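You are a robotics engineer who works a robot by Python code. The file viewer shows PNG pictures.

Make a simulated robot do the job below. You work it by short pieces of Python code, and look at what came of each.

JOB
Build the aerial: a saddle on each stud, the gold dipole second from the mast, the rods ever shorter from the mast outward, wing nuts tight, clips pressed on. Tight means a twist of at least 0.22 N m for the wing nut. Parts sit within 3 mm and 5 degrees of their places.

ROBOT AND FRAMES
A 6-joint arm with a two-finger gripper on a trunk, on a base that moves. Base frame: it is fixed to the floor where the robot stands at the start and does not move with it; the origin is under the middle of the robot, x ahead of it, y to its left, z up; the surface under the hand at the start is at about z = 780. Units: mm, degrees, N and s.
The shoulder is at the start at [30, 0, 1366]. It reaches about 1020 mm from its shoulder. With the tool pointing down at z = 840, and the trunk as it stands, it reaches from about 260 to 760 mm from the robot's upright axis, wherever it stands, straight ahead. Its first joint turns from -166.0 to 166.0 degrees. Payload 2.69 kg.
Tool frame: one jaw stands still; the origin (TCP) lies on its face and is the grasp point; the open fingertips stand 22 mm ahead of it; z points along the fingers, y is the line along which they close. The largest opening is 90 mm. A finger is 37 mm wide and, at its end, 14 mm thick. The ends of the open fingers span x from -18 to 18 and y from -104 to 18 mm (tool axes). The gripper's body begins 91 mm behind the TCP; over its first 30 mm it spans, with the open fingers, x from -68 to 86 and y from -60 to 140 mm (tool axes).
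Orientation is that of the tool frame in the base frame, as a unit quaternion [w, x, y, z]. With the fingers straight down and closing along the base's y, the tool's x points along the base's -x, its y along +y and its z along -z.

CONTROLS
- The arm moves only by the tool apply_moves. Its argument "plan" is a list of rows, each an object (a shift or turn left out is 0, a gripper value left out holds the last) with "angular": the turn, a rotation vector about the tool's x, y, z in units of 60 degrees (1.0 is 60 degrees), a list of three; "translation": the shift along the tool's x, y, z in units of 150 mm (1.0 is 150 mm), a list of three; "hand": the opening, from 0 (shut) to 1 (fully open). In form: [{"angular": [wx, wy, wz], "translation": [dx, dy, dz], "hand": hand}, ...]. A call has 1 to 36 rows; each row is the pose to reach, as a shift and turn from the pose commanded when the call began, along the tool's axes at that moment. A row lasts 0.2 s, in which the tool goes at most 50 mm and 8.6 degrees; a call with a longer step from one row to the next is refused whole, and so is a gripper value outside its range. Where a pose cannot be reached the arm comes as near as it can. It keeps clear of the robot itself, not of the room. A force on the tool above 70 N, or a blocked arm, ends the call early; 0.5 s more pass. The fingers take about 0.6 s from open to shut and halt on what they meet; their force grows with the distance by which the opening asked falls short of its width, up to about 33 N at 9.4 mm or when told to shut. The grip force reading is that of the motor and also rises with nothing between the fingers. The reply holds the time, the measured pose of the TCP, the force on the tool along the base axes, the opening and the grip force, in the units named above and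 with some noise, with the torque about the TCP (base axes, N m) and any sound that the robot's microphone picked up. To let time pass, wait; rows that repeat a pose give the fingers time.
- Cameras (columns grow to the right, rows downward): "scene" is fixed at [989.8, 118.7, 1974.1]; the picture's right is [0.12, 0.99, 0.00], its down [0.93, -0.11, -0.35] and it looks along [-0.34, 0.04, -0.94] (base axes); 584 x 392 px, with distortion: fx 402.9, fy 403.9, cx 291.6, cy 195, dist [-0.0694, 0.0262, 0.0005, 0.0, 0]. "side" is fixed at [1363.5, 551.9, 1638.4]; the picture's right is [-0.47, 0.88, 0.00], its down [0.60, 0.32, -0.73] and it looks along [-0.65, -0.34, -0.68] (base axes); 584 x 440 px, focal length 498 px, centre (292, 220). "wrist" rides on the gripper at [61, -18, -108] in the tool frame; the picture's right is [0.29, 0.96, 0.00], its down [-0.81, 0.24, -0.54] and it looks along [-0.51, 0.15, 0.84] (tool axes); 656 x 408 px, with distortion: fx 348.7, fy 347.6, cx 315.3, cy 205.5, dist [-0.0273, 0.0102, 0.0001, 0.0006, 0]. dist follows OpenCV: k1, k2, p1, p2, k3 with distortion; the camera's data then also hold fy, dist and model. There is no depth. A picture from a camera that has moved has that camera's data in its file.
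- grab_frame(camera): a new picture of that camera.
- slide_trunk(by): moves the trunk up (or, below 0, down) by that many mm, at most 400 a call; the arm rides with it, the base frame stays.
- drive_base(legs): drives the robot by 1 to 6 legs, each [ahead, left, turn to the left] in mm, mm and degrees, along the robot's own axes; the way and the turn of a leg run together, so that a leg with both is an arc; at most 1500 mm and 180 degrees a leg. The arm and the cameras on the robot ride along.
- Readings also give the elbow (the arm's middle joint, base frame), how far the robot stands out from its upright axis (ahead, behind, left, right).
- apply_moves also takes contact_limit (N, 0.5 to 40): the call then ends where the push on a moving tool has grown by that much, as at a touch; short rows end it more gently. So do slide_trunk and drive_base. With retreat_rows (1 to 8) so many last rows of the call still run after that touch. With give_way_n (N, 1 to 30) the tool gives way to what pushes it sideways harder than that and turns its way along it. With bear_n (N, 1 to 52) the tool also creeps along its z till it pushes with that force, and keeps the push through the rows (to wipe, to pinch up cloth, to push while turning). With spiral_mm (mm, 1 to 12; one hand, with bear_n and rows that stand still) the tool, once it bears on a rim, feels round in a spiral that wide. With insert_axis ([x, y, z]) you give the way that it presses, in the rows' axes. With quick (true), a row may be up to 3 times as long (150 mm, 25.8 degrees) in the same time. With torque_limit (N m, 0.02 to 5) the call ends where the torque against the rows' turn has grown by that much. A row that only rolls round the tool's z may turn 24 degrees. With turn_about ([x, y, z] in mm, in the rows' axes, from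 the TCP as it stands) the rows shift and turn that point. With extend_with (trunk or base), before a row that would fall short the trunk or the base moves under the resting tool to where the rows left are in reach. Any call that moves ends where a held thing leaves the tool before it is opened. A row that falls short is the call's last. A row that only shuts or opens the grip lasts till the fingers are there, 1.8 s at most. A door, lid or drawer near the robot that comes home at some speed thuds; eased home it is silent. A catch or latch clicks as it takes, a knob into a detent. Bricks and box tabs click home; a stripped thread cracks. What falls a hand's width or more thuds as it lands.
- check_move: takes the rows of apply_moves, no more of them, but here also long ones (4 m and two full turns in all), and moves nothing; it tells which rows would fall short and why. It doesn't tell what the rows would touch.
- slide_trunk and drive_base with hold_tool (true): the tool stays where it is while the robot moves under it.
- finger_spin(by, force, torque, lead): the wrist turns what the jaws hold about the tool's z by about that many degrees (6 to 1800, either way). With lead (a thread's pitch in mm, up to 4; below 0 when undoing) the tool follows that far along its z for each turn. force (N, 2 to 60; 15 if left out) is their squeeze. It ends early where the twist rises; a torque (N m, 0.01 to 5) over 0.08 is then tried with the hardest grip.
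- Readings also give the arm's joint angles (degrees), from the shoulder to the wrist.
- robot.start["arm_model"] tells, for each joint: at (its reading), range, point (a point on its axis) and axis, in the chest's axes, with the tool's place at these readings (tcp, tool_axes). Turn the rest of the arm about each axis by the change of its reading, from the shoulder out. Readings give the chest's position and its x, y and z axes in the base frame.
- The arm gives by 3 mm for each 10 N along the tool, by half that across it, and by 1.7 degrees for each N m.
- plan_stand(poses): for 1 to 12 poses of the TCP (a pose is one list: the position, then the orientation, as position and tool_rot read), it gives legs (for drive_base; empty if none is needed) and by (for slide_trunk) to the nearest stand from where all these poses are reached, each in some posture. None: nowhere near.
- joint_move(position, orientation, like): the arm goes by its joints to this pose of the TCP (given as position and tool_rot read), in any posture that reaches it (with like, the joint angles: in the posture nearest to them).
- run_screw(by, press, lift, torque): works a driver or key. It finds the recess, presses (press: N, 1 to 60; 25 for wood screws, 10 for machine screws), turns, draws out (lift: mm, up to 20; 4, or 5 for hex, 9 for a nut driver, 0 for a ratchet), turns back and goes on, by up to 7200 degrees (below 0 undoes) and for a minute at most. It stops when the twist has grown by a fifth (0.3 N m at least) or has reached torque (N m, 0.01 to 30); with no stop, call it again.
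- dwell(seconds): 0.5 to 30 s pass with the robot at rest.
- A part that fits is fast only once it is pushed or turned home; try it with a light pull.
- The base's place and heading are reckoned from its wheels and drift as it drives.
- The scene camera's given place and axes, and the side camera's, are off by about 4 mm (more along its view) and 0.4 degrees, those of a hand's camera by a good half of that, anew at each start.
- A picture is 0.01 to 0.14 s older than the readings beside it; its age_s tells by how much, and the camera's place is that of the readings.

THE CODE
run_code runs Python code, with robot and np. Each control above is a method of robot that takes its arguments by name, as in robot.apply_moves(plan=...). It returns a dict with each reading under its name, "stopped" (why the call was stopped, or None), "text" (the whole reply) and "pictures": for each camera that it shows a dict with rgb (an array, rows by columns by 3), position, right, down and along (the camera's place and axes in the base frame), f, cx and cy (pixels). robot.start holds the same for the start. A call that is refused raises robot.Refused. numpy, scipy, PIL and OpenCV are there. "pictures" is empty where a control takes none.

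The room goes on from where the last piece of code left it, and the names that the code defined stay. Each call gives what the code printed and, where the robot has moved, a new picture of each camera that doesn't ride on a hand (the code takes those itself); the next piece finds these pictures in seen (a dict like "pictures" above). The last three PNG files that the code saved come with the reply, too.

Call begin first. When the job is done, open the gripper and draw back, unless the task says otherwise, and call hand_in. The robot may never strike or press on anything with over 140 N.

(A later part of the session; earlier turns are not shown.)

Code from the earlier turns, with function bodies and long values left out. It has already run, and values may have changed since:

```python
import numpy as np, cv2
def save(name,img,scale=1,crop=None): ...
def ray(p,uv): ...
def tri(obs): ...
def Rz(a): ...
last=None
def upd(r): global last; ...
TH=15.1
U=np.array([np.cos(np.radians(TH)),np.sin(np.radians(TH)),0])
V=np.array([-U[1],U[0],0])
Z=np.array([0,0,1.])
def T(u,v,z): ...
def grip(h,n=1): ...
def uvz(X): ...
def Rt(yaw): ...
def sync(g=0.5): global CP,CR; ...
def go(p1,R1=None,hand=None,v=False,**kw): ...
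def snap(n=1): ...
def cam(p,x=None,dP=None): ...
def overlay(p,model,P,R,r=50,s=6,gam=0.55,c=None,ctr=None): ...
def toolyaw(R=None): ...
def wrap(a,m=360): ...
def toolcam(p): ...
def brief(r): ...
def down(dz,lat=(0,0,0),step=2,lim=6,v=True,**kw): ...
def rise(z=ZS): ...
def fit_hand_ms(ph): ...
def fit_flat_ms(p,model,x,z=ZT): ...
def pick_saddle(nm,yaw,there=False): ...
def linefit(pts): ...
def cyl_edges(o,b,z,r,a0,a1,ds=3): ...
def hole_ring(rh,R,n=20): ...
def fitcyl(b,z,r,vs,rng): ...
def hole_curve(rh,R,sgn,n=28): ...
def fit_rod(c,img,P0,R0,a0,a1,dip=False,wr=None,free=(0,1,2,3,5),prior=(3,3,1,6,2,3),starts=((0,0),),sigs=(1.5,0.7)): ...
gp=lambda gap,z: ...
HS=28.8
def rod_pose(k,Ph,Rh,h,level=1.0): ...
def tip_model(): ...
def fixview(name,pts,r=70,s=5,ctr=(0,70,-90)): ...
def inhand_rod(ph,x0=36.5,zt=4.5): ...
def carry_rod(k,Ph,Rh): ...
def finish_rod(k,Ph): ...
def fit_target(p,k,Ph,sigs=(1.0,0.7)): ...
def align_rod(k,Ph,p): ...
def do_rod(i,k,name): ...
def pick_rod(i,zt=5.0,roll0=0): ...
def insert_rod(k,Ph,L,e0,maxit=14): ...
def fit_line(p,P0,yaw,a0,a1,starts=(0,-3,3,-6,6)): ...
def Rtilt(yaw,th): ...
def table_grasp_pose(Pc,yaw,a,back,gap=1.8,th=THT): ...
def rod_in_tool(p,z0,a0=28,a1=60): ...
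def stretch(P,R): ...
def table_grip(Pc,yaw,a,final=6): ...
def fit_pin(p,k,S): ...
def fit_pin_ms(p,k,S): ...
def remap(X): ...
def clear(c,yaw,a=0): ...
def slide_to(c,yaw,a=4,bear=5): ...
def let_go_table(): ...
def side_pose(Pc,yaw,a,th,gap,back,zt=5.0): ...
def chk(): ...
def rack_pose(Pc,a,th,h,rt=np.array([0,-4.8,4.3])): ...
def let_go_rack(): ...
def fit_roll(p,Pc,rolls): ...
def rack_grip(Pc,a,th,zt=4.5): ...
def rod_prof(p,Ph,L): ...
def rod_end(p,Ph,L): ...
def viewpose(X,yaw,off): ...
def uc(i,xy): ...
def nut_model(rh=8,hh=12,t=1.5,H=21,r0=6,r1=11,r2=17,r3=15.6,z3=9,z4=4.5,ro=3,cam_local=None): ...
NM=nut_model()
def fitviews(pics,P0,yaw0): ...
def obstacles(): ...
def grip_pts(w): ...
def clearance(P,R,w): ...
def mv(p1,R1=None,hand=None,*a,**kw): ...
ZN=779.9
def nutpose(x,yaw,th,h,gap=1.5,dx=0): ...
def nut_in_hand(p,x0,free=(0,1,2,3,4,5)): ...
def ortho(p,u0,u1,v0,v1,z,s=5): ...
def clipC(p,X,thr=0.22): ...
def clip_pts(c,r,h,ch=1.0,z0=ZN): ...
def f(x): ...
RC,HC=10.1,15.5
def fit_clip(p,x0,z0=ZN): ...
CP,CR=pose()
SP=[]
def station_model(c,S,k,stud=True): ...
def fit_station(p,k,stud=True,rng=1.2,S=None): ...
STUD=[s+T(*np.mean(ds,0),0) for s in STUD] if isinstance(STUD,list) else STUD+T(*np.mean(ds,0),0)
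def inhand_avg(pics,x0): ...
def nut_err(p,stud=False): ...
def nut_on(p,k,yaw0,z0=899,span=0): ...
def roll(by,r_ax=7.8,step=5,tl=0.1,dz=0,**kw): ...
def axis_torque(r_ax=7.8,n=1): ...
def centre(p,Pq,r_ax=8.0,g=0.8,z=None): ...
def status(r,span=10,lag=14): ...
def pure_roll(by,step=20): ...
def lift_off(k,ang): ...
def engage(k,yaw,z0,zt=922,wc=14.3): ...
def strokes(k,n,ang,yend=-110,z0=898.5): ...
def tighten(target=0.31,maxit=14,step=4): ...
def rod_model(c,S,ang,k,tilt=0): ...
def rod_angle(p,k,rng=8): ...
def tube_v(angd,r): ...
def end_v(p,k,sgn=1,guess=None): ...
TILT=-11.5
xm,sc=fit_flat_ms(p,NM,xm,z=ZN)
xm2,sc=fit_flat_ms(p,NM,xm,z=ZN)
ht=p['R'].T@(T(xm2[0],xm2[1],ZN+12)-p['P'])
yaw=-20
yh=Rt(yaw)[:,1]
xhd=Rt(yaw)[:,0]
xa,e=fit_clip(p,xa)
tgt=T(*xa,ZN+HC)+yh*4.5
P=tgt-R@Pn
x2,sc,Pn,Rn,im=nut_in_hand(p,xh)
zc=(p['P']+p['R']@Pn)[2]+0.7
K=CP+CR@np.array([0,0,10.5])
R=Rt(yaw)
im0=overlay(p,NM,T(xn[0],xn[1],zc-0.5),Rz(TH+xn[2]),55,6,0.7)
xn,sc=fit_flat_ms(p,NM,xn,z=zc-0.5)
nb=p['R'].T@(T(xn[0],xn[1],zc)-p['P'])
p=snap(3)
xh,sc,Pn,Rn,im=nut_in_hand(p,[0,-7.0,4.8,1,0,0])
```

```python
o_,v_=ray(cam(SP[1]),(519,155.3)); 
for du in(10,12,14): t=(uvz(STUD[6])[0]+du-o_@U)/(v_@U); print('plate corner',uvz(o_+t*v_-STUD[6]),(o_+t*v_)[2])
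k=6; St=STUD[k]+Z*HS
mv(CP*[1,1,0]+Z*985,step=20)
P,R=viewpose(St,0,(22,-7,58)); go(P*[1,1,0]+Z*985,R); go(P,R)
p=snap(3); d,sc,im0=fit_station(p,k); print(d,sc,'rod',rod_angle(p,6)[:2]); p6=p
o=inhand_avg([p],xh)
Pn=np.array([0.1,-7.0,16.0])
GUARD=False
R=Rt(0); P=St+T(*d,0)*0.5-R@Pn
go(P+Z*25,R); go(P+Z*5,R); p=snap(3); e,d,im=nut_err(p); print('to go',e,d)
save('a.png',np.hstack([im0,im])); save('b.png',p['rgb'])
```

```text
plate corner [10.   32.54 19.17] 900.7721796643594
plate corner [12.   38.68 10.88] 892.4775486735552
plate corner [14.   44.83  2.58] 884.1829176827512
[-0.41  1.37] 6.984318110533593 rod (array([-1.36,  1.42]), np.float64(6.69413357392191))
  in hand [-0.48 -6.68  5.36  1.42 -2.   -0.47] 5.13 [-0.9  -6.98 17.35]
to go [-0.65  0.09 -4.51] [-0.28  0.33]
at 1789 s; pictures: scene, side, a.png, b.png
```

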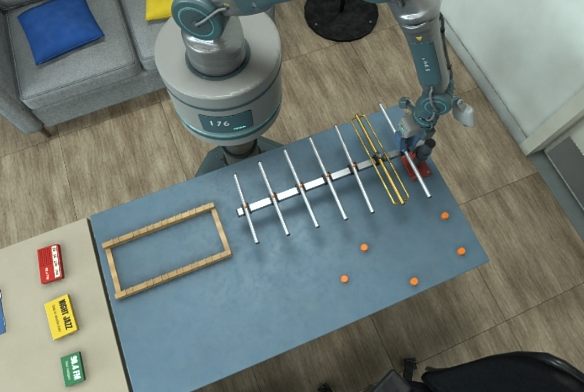

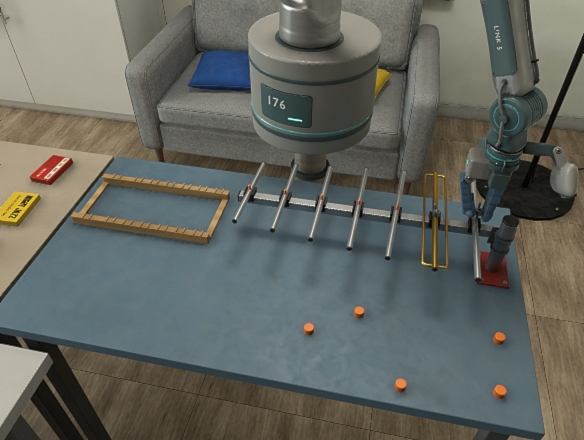

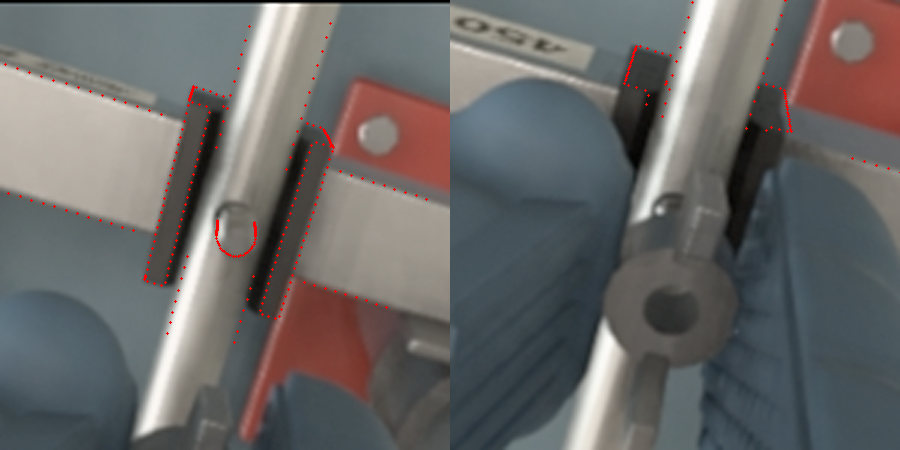

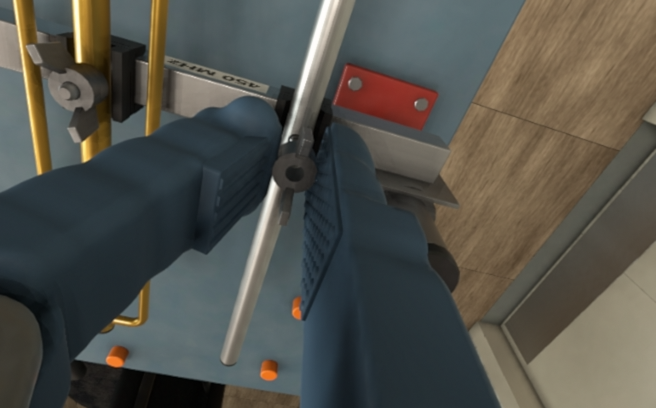

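```python
Pn=np.array([-0.2,-6.8,16.4])
e,d,im=nut_err(p); lat=T(e[0],e[1],0)*0.7
for i in range(14):
    r=down(2.0 if e[2]<8 else 1.2,lat,step=0.5,lim=3.5,v=False)
    p=snap(2); e,d,im=nut_err(p); F=np.array(last['mean force']); print(e,brief(last),bool(r['stopped']))
    lat=np.clip(F*[1,1,0]*0.2,-0.5,0.5) if np.linalg.norm(F[:2])>0.9 else (np.clip(T(e[0],e[1],0)*0.5,-.5,.5) if e[2]<1.5 else np.zeros(3))
    if F[2]>4 or (e[2]>9.5 and (r['stopped'] or F[2]>1.5)) or e[2]>11.5: break
x2,sc,Pn2,Rn,im=nut_in_hand(p,xh); print(x2,sc,Pn2)
save('a.png',im)
```

```text
[-0.41  0.32 -2.28] t=1791.1 uvz=(596.9,401.5,929.5) Fuvz=(-0.4,-0.3,-0.4) M=[0.05, -0.03, 0.01] w=14.3 g=32.9 False
[-0.93  0.37 -0.76] t=1792.8 uvz=(597.2,401.0,928.0) Fuvz=(-0.1,-0.6,-0.2) M=[-0.01, -0.02, 0.01] w=14.3 g=32.0 False
[-0.32  0.33  1.68] t=1794.6 uvz=(597.1,401.3,925.6) Fuvz=(0.7,-0.0,-0.7) M=[0.04, 0.02, 0.0] w=14.3 g=33.2 False
[-0.75  0.17  4.01] t=1796.4 uvz=(597.2,400.6,922.5) Fuvz=(-0.3,0.4,-0.2) M=[-0.03, 0.0, 0.01] w=14.3 g=32.7 False
[-0.5  -0.21  5.66] t=1798.1 uvz=(595.6,400.5,921.6) Fuvz=(0.7,-0.4,0.1) M=[0.03, 0.0, 0.01] w=14.3 g=33.3 False
[-0.69 -0.29  8.34] t=1799.8 uvz=(596.9,401.5,918.9) Fuvz=(0.7,-0.5,-0.6) M=[0.0, -0.01, 0.01] w=14.3 g=32.5 False
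[-0.36 -0.13  8.51] t=1801.3 uvz=(597.2,401.6,917.6) Fuvz=(0.6,-1.2,-0.1) M=[-0.03, 0.02, -0.04] w=14.3 g=33.1 False
[-0.55  0.39 10.39] t=1803.3 uvz=(595.8,401.6,916.5) Fuvz=(1.8,-2.2,0.1) M=[0.12, 0.01, 0.02] w=14.9 g=33.0 True
[ 0.34 -6.96  3.6  -4.39 -1.39  6.33] 5.7150108364884025 [ 0.   -6.06 15.56]
at 1803 s; pictures: scene, side, a.png
```

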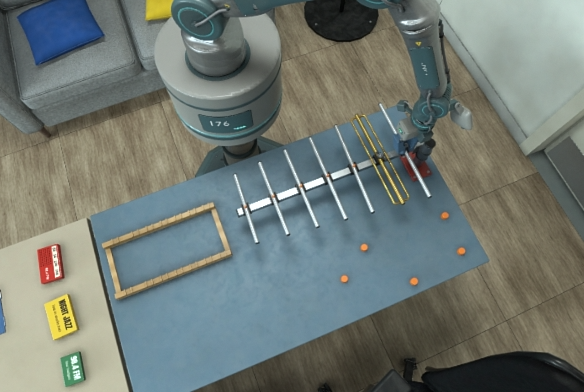

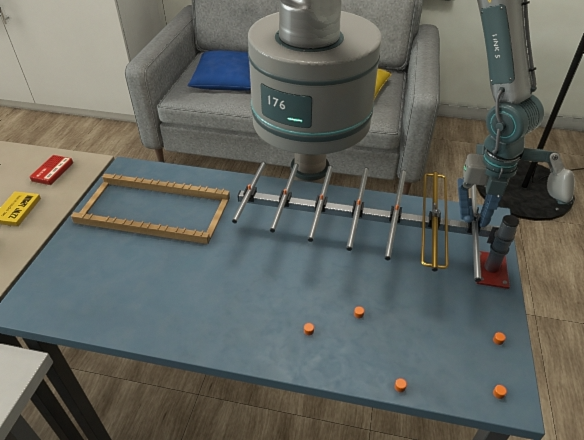

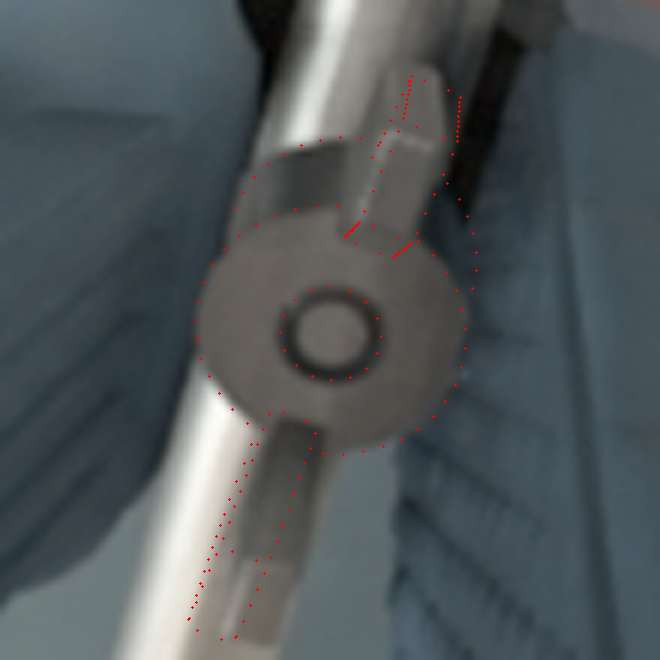

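```python
r=down(-1.0,(0,0,0),step=0.4,lim=3.5,v=False); p=snap(2); print(brief(last),r['stopped'])
r=grip(20/90); print(brief(r))
R=Rt(0); A=STUD[k]*[1,1,0]+T(-0.3,0.7,0)
r=mv(CP+CR[:,1]*1.5,step=0.8,contact_limit=4,v=True)
r=mv(A+Z*922+R[:,1]*8.9,R,step=1.5,contact_limit=4,v=True); sync(0.5)
p=snap(3); Pq,ang,sc,im=nut_on(p,k,0,z0=899.8); print(uvz(Pq),ang,sc,'hub top in tool',p['R'].T@(Pq+Z*12-p['P']))
STUD[6]=STUD[6]+T(-0.3,0.7,0)
centre(p,Pq,8.0,z=922); r=grip(14.3/90); print(brief(r))
ims=[im]
for by in(25,25,30,30):
    r=roll(by,r_ax=8.1,step=4,contact_limit=8); p,Pq,ang,im,M=status(r,lag=18); ims.append(im)
    if r['stopped']: break
save('a.png',np.hstack(ims[-3:])); save('b.png',p['rgb'])
```

```text
t=1804.7 uvz=(595.8,401.6,916.5) Fuvz=(1.6,-2.4,-0.7) M=[0.12, 0.03, 0.03] w=14.9 g=32.6 None
t=1805.5 uvz=(596.7,400.1,916.4) Fuvz=(0.9,-0.9,-0.5) M=[-0.04, 0.0, -0.01] w=19.9 g=0.1
t=1806.3 uvz=(597.3,403.0,917.5) Fuvz=(-0.4,-0.6,0.4) M=[-0.01, 0.01, -0.01] w=19.9 g=0.0
t=1807.6 uvz=(596.7,402.4,923.1) Fuvz=(0.3,-0.1,-0.4) M=[-0.01, 0.04, 0.01] w=19.9 g=0.1
[595.89 394.43 900.22] -1.3933936024817397 6.029292056841902 hub top in tool [ 0.38 -8.29  9.63]
t=1808.7 uvz=(595.7,402.7,922.6) Fuvz=(0.2,-0.3,1.0) M=[-0.04, -0.04, 0.02] w=14.2 g=0.1
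yaw -21.3 nut -1.7 z 899.5 M 0.023 Ftool [ 0.39 -2.21 -0.28] hub in tool [-0.26 -7.65 10.92] w 15.4 g 2.0 stopped in row 8: the force on the tool changed by as much as was aske []
at 1812 s; pictures: scene, side, a.png, b.png
```

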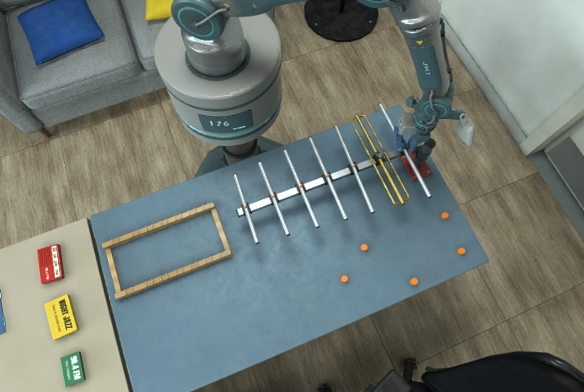

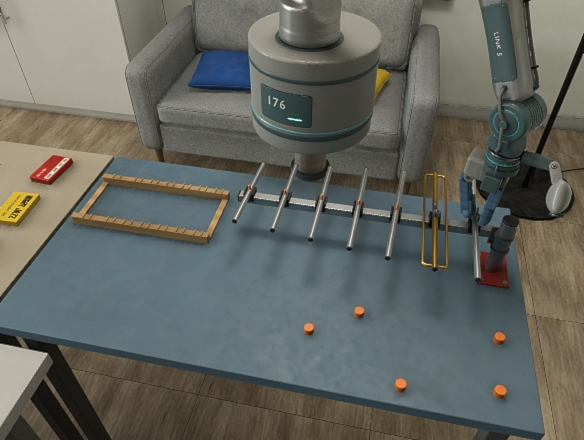

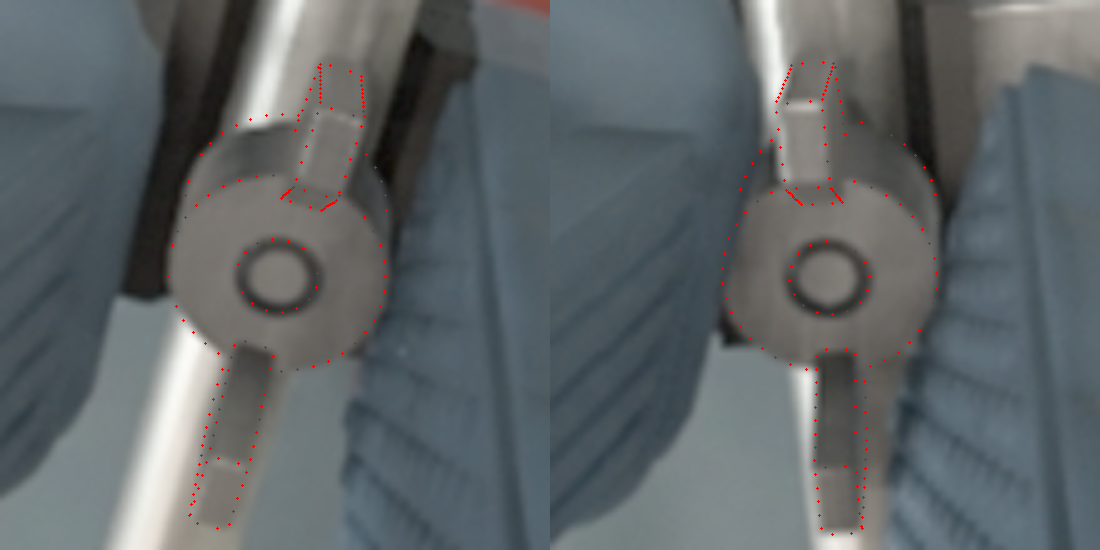

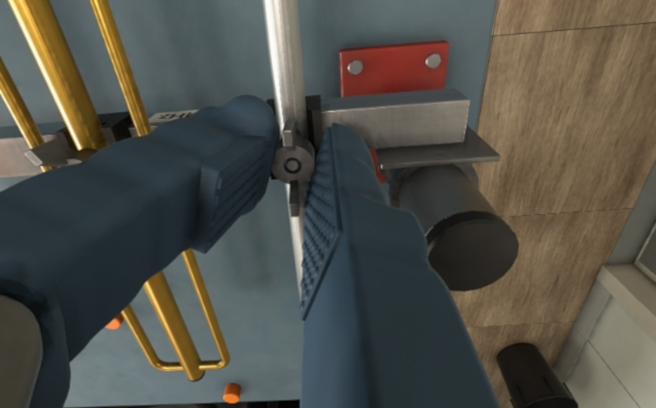

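```python
c=toolcam(p)
for xy in((350,128),(365,143),(374,160),(385,190),(388,207),(412,211),(424,230),(430,265),(460,325)):
    o,v=ray(c,xy); print(xy,[(o+v*(xx-o[0])/v[0])[1:].round(1) for xx in(18.5,10,0)])
cw=cam(p)
Xc,res=tri([(cam(SP[1]),(519,155.3)),(cw,(381,165))]); print('plate corner',uvz(Xc-STUD[6]),Xc[2],res,'in tool',p['R'].T@(Xc-p['P']))
Xm,res=tri([(cam(SP[1]),(1234-656,231)),(cw,(477,255))]); print('mast top',uvz(Xm-STUD[6]),Xm[2],res,'in tool',p['R'].T@(Xm-p['P']))
save('a.png',cv2.resize((255*(p['rgb'][80:320,260:540]/255.)**0.6).astype(np.uint8),None,fx=3.5,fy=3.5,interpolation=cv2.INTER_CUBIC))
print(r['text'][:900])
```

```text
(350, 128) [array([ 8.7, 14.1]), array([14.3, 41.1]), array([20.8, 72.7])]
(365, 143) [array([13.,  3.]), array([19.5, 27.5]), array([27.2, 56.2])]
(374, 160) [array([14.3, -9.7]), array([21.1, 12. ]), array([29.1, 37.4])]
(385, 190) [array([ 14.5, -28. ]), array([ 21.3, -10.4]), array([29.4, 10.2])]
(388, 207) [array([ 13.7, -36.6]), array([ 20.3, -21. ]), array([28.2, -2.6])]
(412, 211) [array([ 20.3, -35.5]), array([ 28.4, -19.6]), array([38. , -0.9])]
(424, 230) [array([ 21.3, -43. ]), array([ 29.7, -28.7]), array([ 39.5, -12. ])]
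(430, 265) [array([ 19. , -55.5]), array([ 26.8, -44. ]), array([ 36. , -30.6])]
(460, 325) [array([ 20.1, -69.6]), array([ 28.1, -61.4]), array([ 37.6, -51.6])]
plate corner [11.35 35.58 13.89] 895.4937632032531 [0.24 0.24] in tool [ 2.74 29.57 26.58]
mast top [31.35 64.39 49.59] 931.191604512167 [1.34 1.34] in tool [-5.31 63.38 -9.43]
clock: 1810.8
position: [474.0, 543.0, 922.1]
tool_rot: [-0.002, 0.054, 0.999, -0.004]
force: [-0.7, -2.3, -0.5]
moment: [-0.02, 0.0, -0.02]
width: 15.4
grasp_force: 2.1
joint angles: [-67.5, 57.8, 0.0, 94.6, -0.1, 27.9, 73.2]
elbow: [390.2, 352.0, 1475.3]
joints allow a turn about the tool's z of: [100.0, -240.0]
trunk travel left (down, up): [-362.0, 178.0]
robot x, y, heading: [217.4, 15.8, -0.5]
stands out: [342.0, 270.0, 681.0, 270.0]
chest position: [220.7, 18.2, 1292.4]
chest axes: [[0.9999, -0.0106, -0.0016], [0.0106, 0.9999, -0.0029], [0.0017, 0.0029, 1.0]]
stopped in row 8: the force on the tool changed by as much as was asked; the commanded pose now lies on the row's line, as far along as the tool got
at 1812 s; pictures: a.png
```

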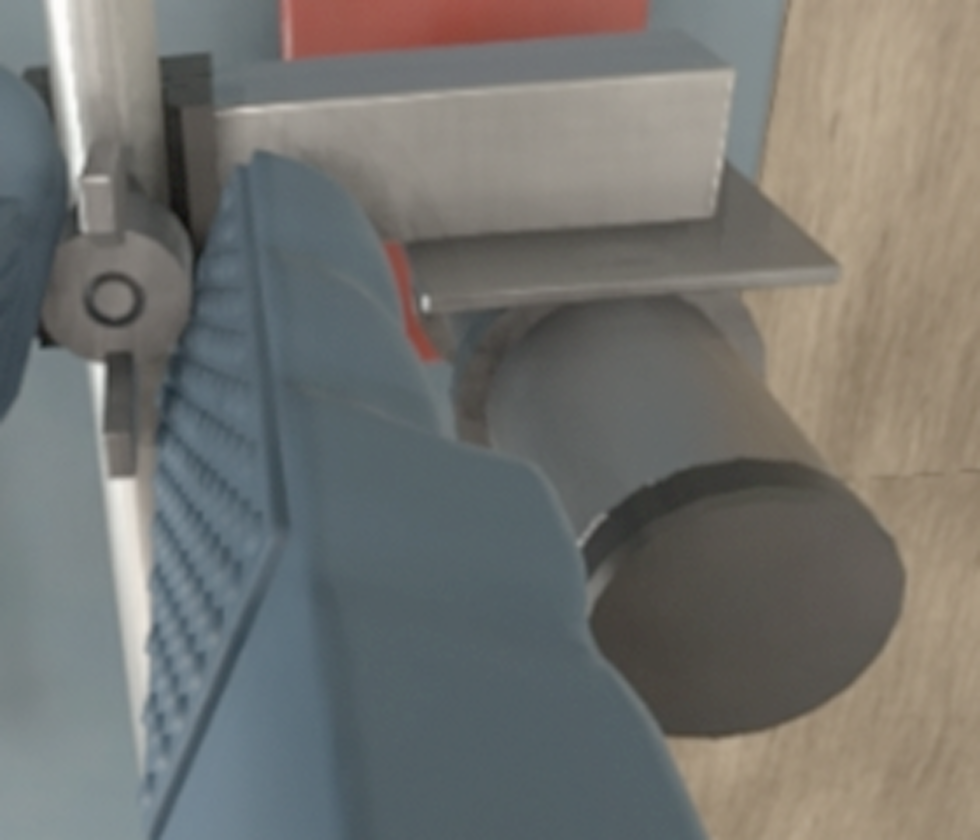

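```python
for by in(25,30,33):
    r=roll(by,r_ax=8.1,step=4); p,Pq,ang,im,M=status(r,lag=20)
    if r['stopped']: break
print(last['joint angles']); save('b.png',p['rgb'])
if not r['stopped']:
    ang,stopped,ims=strokes(k,2,ang,z0=899.3); print(stopped)
    save('a.png',np.hstack([im]+ims))
```

```text
yaw -46.3 nut -23.3 z 899.8 M -0.003 Ftool [-1.64 -2.49  0.18] hub in tool [-0.19 -7.88 11.74] w 15.4 g 2.5  []
yaw -76.3 nut -55.4 z 899.2 M 0.058 Ftool [-1.59 -2.7  -0.79] hub in tool [-0.48 -8.24 11.77] w 15.4 g 2.1  []
yaw -109.3 nut -87.5 z 899.2 M 0.008 Ftool [-0.22 -2.25 -0.19] hub in tool [-0.49 -7.49 10.25] w 14.7 g 1.9  []
[-66.6, 57.3, 0.0, 96.0, -0.6, 26.8, 160.5]
above: nut [596.91 393.07 899.58] 92.8 5.29
yaw 25.1 nut 47.6 z 899.7 M 0.010 Ftool [-0.01 -2.67 -0.21] hub in tool [-3.22 -7.28  9.97] w 15.3 g 2.8  []
yaw -42.4 nut -19.4 z 899.2 M -0.003 Ftool [ 0.88  2.6  -0.09] hub in tool [-1.92 -7.14  9.78] w 15.3 g 2.2  []
yaw -110.0 nut -89.0 z 899.9 M 0.016 Ftool [ 0.75  3.7  -0.53] hub in tool [ 0.17 -7.17 10.52] w 14.5 g 0.3  []
above: nut [596.51 393.94 899.33] 91.5 5.54
yaw 24.0 nut 45.6 z 899.1 M 0.052 Ftool [ 0.27 -2.11  0.22] hub in tool [-0.98 -7.74 11.93] w 15.1 g 2.3  []
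yaw -43.0 nut -20.1 z 899.0 M -0.007 Ftool [-0.85 -0.59  0.74] hub in tool [-0.9  -7.35 11.43] w 14.9 g 1.4  []
yaw -110.0 nut -88.4 z 899.6 M 0.014 Ftool [ 0.5   1.84 -0.13] hub in tool [ 0.36 -7.27 10.86] w 14.5 g 0.2  []
False
at 1877 s; pictures: scene, side, b.png, a.png
```

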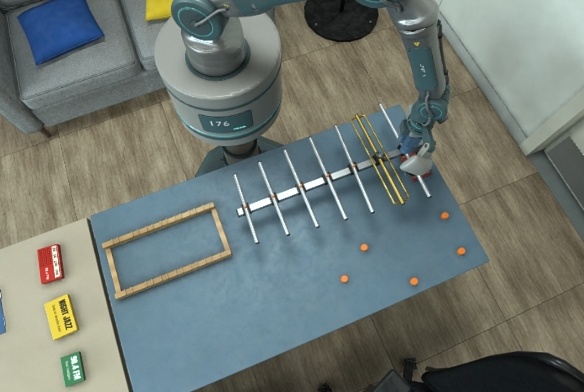

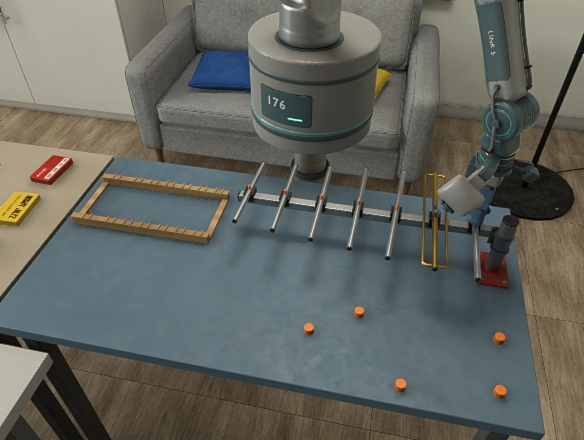

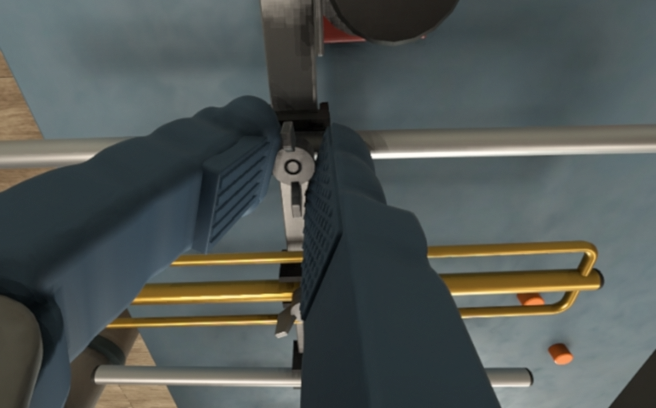

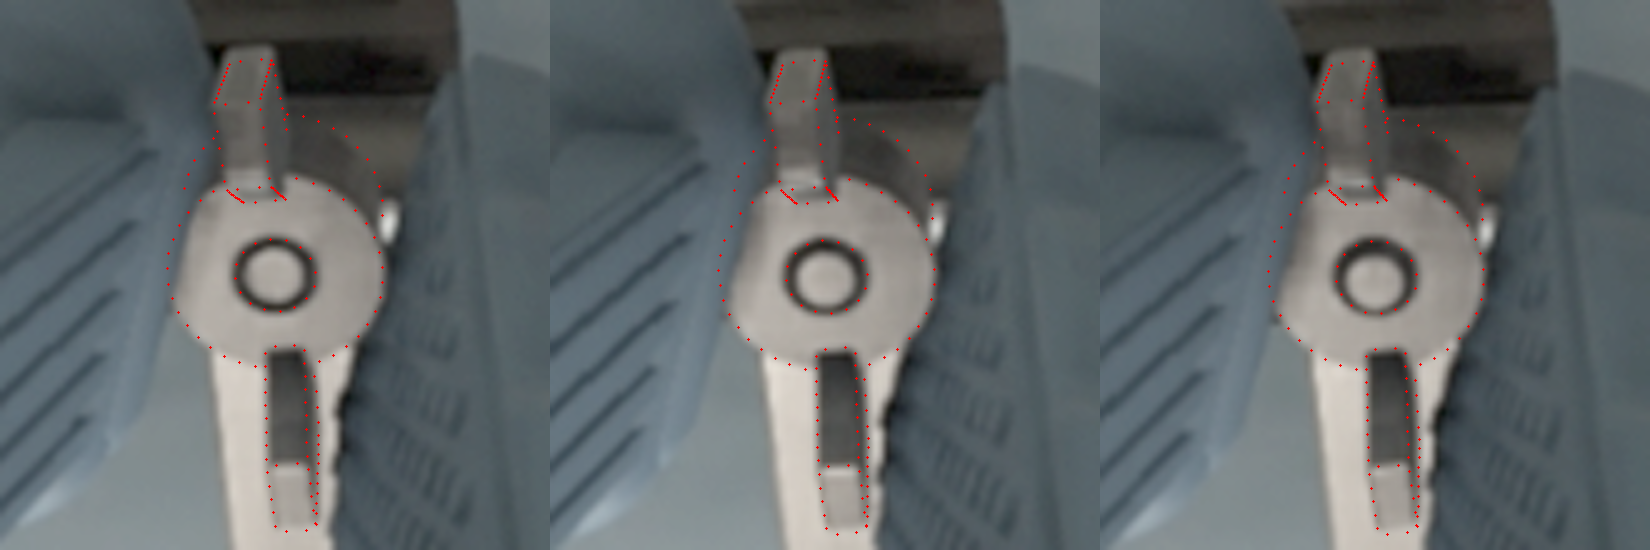

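```python
ang,stopped,ims=strokes(k,3,ang,z0=898.5); print(stopped)
save('a.png',np.hstack(ims))
```

```text
above: nut [596.31 393.64 898.5 ] 92.6 5.36
yaw 24.4 nut 47.0 z 898.9 M 0.026 Ftool [-0.57 -1.54 -1.09] hub in tool [ 0.69 -7.75  9.96] w 14.9 g 1.5  []
yaw -42.8 nut -20.2 z 898.6 M -0.006 Ftool [-0.83 -0.65 -1.1 ] hub in tool [-1.41 -7.2  11.71] w 14.9 g 1.2  []
yaw -110.0 nut -88.4 z 899.1 M 0.030 Ftool [ 1.28  1.22 -0.99] hub in tool [-0.09 -7.3  10.26] w 14.9 g 0.7  []
above: nut [595.52 393.37 898.58] 92.2 5.24
yaw 24.3 nut 44.5 z 899.0 M 0.022 Ftool [-1.01 -1.08 -0.43] hub in tool [-0.79 -7.83 11.14] w 14.8 g 0.8  []
yaw -42.8 nut -21.2 z 898.7 M 0.055 Ftool [-0.59  2.56 -0.93] hub in tool [-0.43 -7.36 11.68] w 14.8 g 1.6  []
yaw -110.0 nut -88.6 z 899.1 M 0.049 Ftool [-1.37  4.   -0.77] hub in tool [ 0.63 -7.36 11.16] w 14.3 g 0.1  []
above: nut [595.91 393.26 898.46] 92.6 5.35
yaw 24.3 nut 45.6 z 898.0 M 0.055 Ftool [-0.66 -1.77  0.81] hub in tool [-0.34 -7.43 11.35] w 14.7 g 2.3  []
yaw -42.9 nut -21.0 z 897.8 M 0.046 Ftool [-1.84  0.02  1.45] hub in tool [-1.06 -7.23 11.44] w 14.7 g 1.6  []
yaw -110.0 nut -88.8 z 898.9 M 0.036 Ftool [0.78 0.9  1.11] hub in tool [ 0.99 -7.37 11.09] w 14.7 g 1.0  []
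False
at 1963 s; pictures: scene, side, a.png
```

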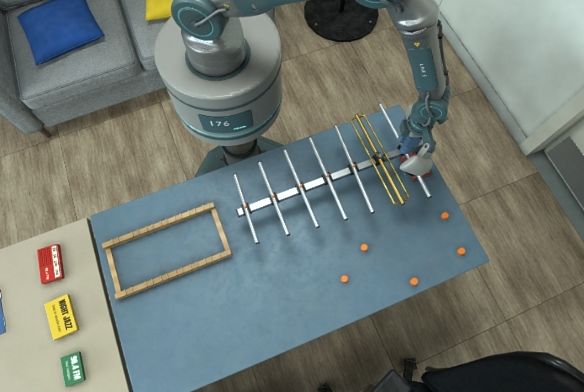

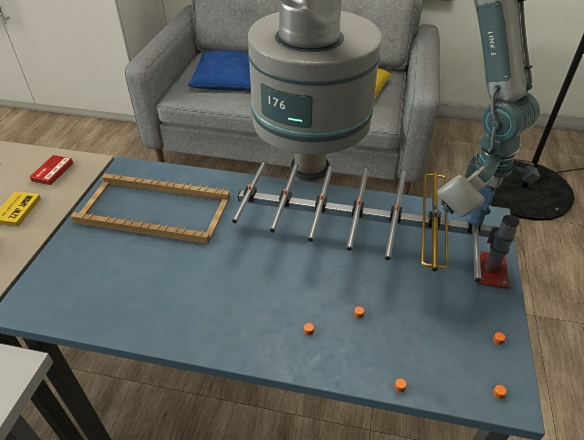

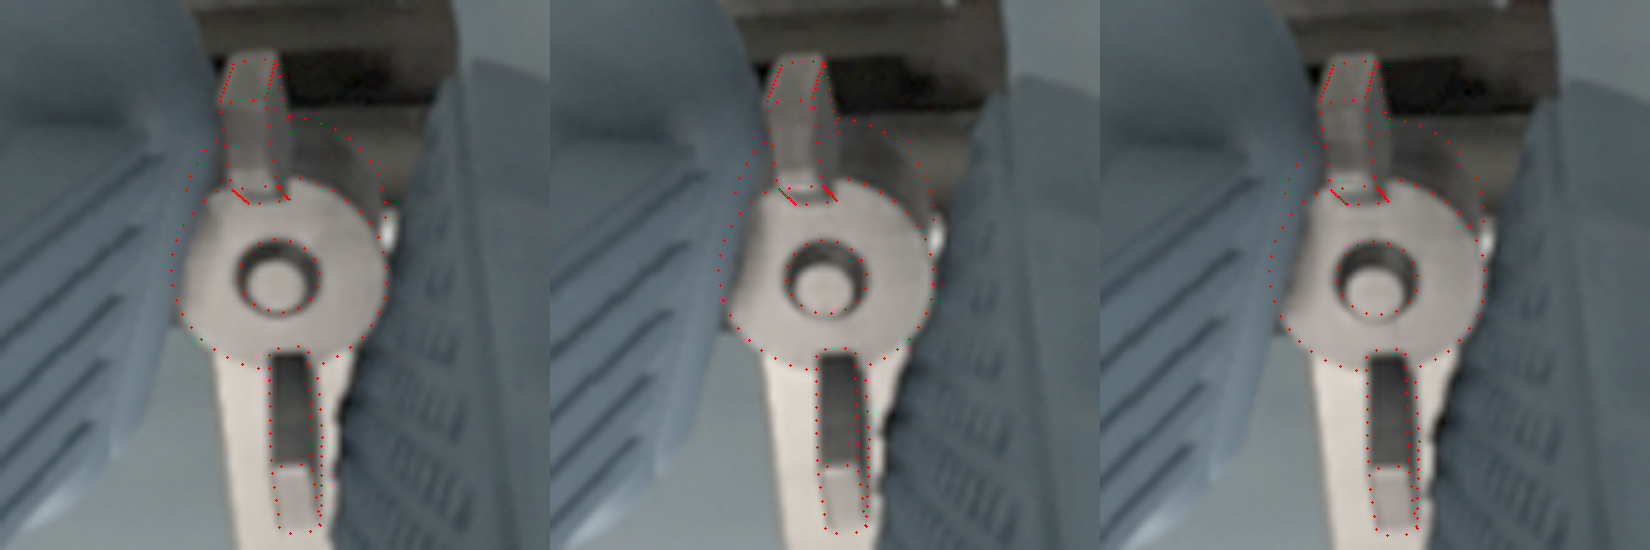

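```python
ang,stopped,ims=strokes(k,3,ang,z0=897.7); print(stopped)
save('a.png',np.hstack(ims))
```

```text
above: nut [596.33 392.92 897.38] 92.1 5.47
yaw 24.2 nut 41.4 z 898.3 M 0.048 Ftool [-0.29 -2.12 -0.  ] hub in tool [-0.41 -8.66 11.79] w 15.1 g 2.1  []
yaw -42.9 nut -23.5 z 898.6 M 0.010 Ftool [ 1.31  2.69 -0.88] hub in tool [-1.23 -7.35 11.8 ] w 14.2 g 1.6  []
yaw -110.0 nut -89.0 z 898.4 M 0.023 Ftool [ 1.63  3.25 -0.53] hub in tool [ 0.49 -7.32 12.38] w 14.2 g 1.3  []
above: nut [596.99 393.41 897.23] 93.8 5.47
yaw 24.0 nut 42.2 z 898.4 M 0.010 Ftool [-1.34 -1.36 -0.25] hub in tool [-0.48 -8.11 11.75] w 14.4 g 1.1  []
yaw -43.0 nut -21.0 z 897.4 M 0.021 Ftool [ 0.11 -1.47  1.02] hub in tool [-0.74 -7.35 12.32] w 14.9 g 2.1  []
yaw -110.0 nut -103.3 z 897.9 M 0.049 Ftool [ 1.22  1.66 -1.34] hub in tool [ 0.19 -7.58 11.23] w 14.5 g 1.8  []
t=2022.4 uvz=(604.2,391.4,922.3) Fuvz=(1.0,-0.3,0.2) M=[0.0, -0.05, 0.01] w=19.7 g=0.1 STOP:stopped in row 2: the force on the tool changed by as much as was aske
Traceback (most recent call last):
  File "code149", line 1, in <module>
    ang,stopped,ims=strokes(k,3,ang,z0=897.7); print(stopped)
                    ~~~~~~~^^^^^^^^^^^^^^^^^^
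  File "code127", line 4, in strokes
    lift_off(k,ang)
    ~~~~~~~~^^^^^^^
  File "code126", line 8, in lift_off
    if r['stopped']: raise RuntimeError('stopped on the way up')
                     ^^^^^^^^^^^^^^^^^^^^^^^^^^^^^^^^^^^^^^^^^^^
RuntimeError: stopped on the way up
at 2022 s; pictures: scene, side
```

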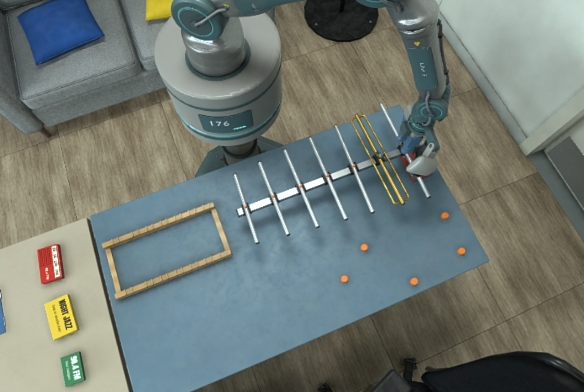

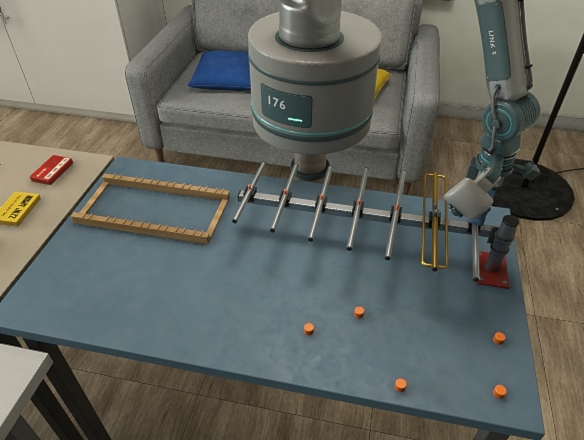

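```python
p=snap(3); Pq,ang,sc,im=nut_on(p,k,-95,z0=897.5,span=10); print(toolyaw(),uvz(Pq),ang,sc,'hub top in tool',p['R'].T@(Pq+Z*12-p['P']),brief(last))
print(rod_angle(p,6)[:2])
save('a.png',im); save('b.png',p['rgb'])
```

```text
-103.31585594506915 [596.68 394.11 897.08] -87.70967127151494 7.082064067181648 hub top in tool [ 0.08 -7.48 13.31] t=2022.9 uvz=(604.2,391.3,922.2) Fuvz=(0.8,-0.0,0.5) M=[0.02, 0.0, 0.02] w=19.7 g=0.0
(array([-2.24, -0.21]), np.float64(5.324053145337043))
at 2023 s; pictures: scene, side, a.png, b.png
```

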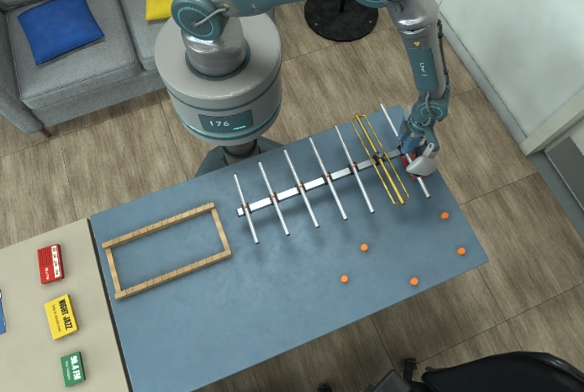

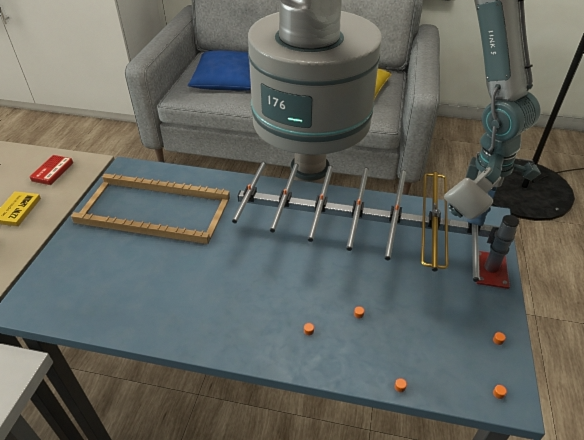

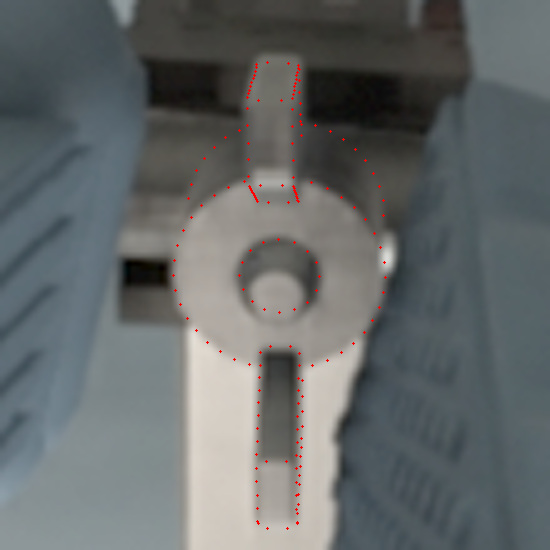

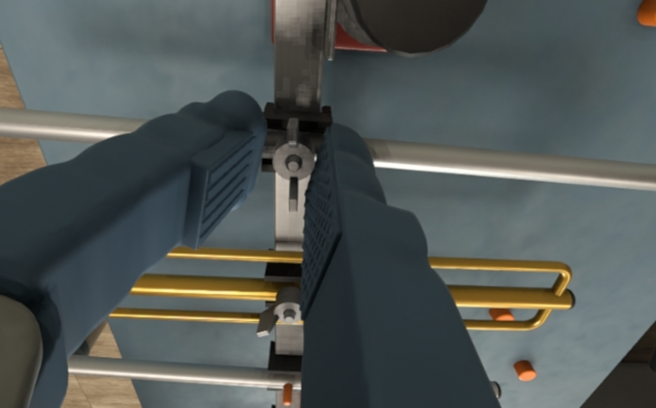

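```python
def lift_off(k,ang):
    r=roll(-max(min(wrap(ang-toolyaw()),25),12),tl=0)
    r=grip(21/90); r=mv(CP+CR[:,1]*2.0,step=1)
    r=mv(CP*[1,1,0]+Z*952,step=5,contact_limit=8)
    if r['stopped']: raise RuntimeError('stopped on the way up')
    sync(0.7)
ang,stopped,ims=strokes(k,2,ang,z0=897.0); print(stopped)
save('a.png',np.hstack(ims))
```

```text
above: nut [596.14 393.4  896.61] 92.0 5.6
yaw 24.9 nut 51.1 z 898.3 M 0.029 Ftool [-1.38 -0.9   1.97] hub in tool [-0.27 -7.65 11.15] w 14.9 g 3.2  []
yaw -42.5 nut -19.5 z 897.7 M 0.157 Ftool [ 0.87 -0.93  0.09] hub in tool [-0.57 -7.53 12.25] w 15.1 g 3.7  []
True
at 2050 s; pictures: scene, side, a.png
```

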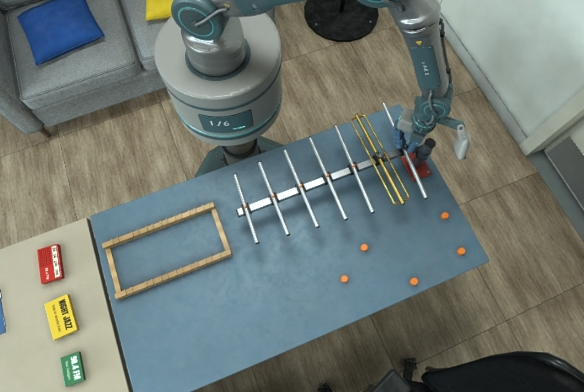

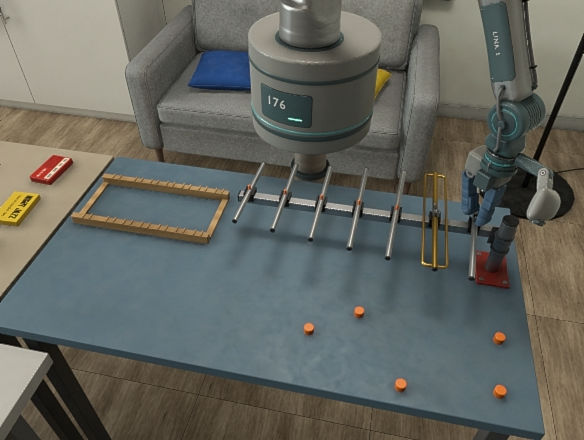

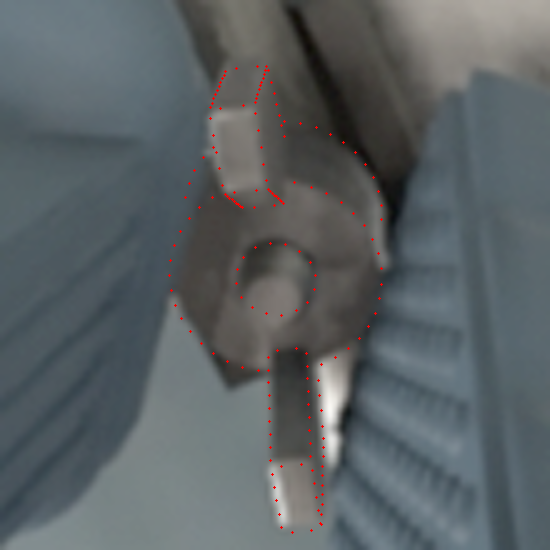

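```python
def tight_steps(n,step,lim):
    for i in range(n):
        r=roll(step,r_ax=8.1,step=2.5,tl=0); snd=[l for l in r['text'].split('\n') if 'sound' in l]
        M,Ft=axis_torque(n=3); print(f"yaw {toolyaw():.1f} M {M:.3f} Ftool {Ft} w {last['width']} g {last['grasp_force']}",snd,r['stopped'])
        if M>lim or snd or r['stopped']: return M,True
    return M,False
M,done=tight_steps(10,7,0.30)
p=snap(2); Pq,ang,sc,im=nut_on(p,k,toolyaw()+27,z0=896.7,span=0); print('nut',ang,sc,'rod',rod_angle(p,6,10)[0])
if not done:
    lift_off(k,ang); ang=engage(k,ang+180,896.7)
    r=roll(20,r_ax=8.1,step=4,tl=0)
    M,done=tight_steps(9,6,0.30)
    p=snap(2); Pq,ang,sc,im=nut_on(p,k,toolyaw()+28,z0=896.7,span=0); print('nut',ang,sc,'rod',rod_angle(p,6,10)[0])
save('a.png',im)
```

```text
yaw -49.5 M 0.097 Ftool [ 2.66 -0.02 -0.43] w 14.7 g 2.7 [] None
yaw -56.5 M 0.110 Ftool [ 0.05  2.38 -1.2 ] w 14.7 g 2.1 [] None
yaw -63.5 M 0.109 Ftool [-1.44  0.74 -0.11] w 15.1 g 3.7 [] None
yaw -70.5 M 0.116 Ftool [-2.25  0.48 -0.2 ] w 15.3 g 4.1 [] None
yaw -77.5 M 0.138 Ftool [0.63 2.41 0.14] w 15.1 g 3.0 [] None
yaw -84.5 M 0.136 Ftool [-2.25  1.57 -1.59] w 15.2 g 4.2 [] None
yaw -91.5 M 0.173 Ftool [-2.66  4.56  0.01] w 15.3 g 3.6 [] None
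yaw -98.5 M 0.187 Ftool [-1.63  4.85 -0.71] w 15.2 g 3.9 [] None
yaw -105.5 M 0.184 Ftool [-0.37  4.9  -0.34] w 15.0 g 3.0 [] None
yaw -112.5 M 0.183 Ftool [-0.48  4.38 -1.32] w 15.2 g 4.1 [] None
nut -87.19297388243137 6.9139003889655415 rod [-6.3  -0.42]
above: nut [596.19 392.93 896.51] 93.4 5.61
yaw 66.9 M 0.148 Ftool [-2.43 -1.42 -0.44] w 15.5 g 4.7 [] None
yaw 60.9 M 0.194 Ftool [-3.37 -1.37 -0.53] w 15.9 g 7.4 [] None
yaw 54.9 M 0.192 Ftool [-3.65 -1.24 -0.4 ] w 16.4 g 8.2 [] None
yaw 48.9 M 0.239 Ftool [-5.71  0.69 -0.03] w 16.5 g 7.9 [] None
yaw 42.9 M 0.253 Ftool [-6.42 -1.83  0.04] w 16.7 g 8.7 [] None
yaw 36.9 M 0.255 Ftool [-6.18 -2.03 -2.08] w 16.9 g 10.0 [] None
yaw 30.9 M 0.273 Ftool [-6.85 -0.78  0.36] w 17.4 g 9.2 [] None
yaw 24.9 M 0.290 Ftool [-7.7  -0.24 -0.08] w 16.9 g 9.6 [] None
yaw 18.9 M 0.307 Ftool [-7.27  0.7  -0.09] w 17.2 g 10.0 [] None
nut 48.32504296293172 4.908874071736383 rod [-6.32  0.47]
at 2114 s; pictures: scene, side, a.png
```

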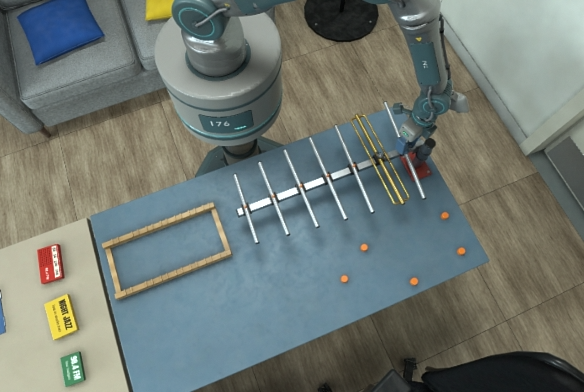

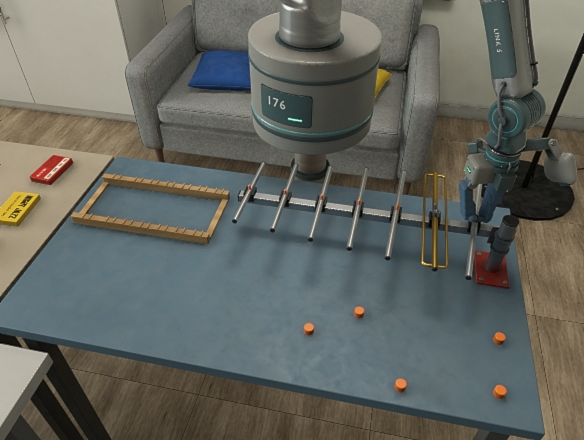

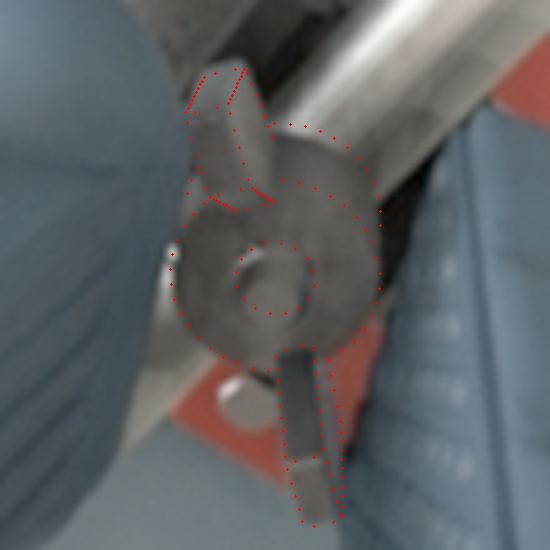

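```python
M,done=tight_steps(12,3,0.41); print(done)
p=snap(2); Pq,ang,sc,im=nut_on(p,k,toolyaw()+31,z0=896.5,span=0); print('nut',ang,sc)
lift_off(k,toolyaw()+25)
P,R=viewpose(St,0,(25,-12,55)); go(P,R); GUARD=True
p=snap(3); x,sc,im2=rod_angle(p,6,10); Pq,ang,sc,im=nut_on(p,k,ang,z0=896.5,span=0); print('nut',round(ang,1),uvz(Pq),'rod',x)
nut6=ang; save('a.png',im); save('b.png',p['rgb'])
```

```text
yaw 15.9 M 0.279 Ftool [-7.03  0.6  -0.05] w 17.0 g 9.5 [] None
yaw 12.9 M 0.270 Ftool [-7.25  1.19  0.06] w 17.1 g 9.6 [] None
yaw 9.9 M 0.292 Ftool [-6.59  1.25 -0.24] w 17.2 g 10.2 [] None
yaw 6.9 M 0.324 Ftool [-7.12  1.94 -0.01] w 17.2 g 10.4 [] None
yaw 3.9 M 0.312 Ftool [-6.98  2.42 -0.01] w 17.4 g 10.3 [] None
yaw 0.9 M 0.320 Ftool [-6.87  2.31 -0.36] w 17.2 g 10.5 [] None
yaw -2.1 M 0.344 Ftool [-6.72  2.69 -0.  ] w 17.5 g 10.2 [] None
yaw -5.1 M 0.556 Ftool [-8.65  1.69 -0.21] w 18.5 g 13.8 [] None
True
nut 27.56746556308821 5.481398742758873
nut 29.0 [594.78 394.4  896.13] rod [-6.21  0.54]
at 2139 s; pictures: scene, side, a.png, b.png
```

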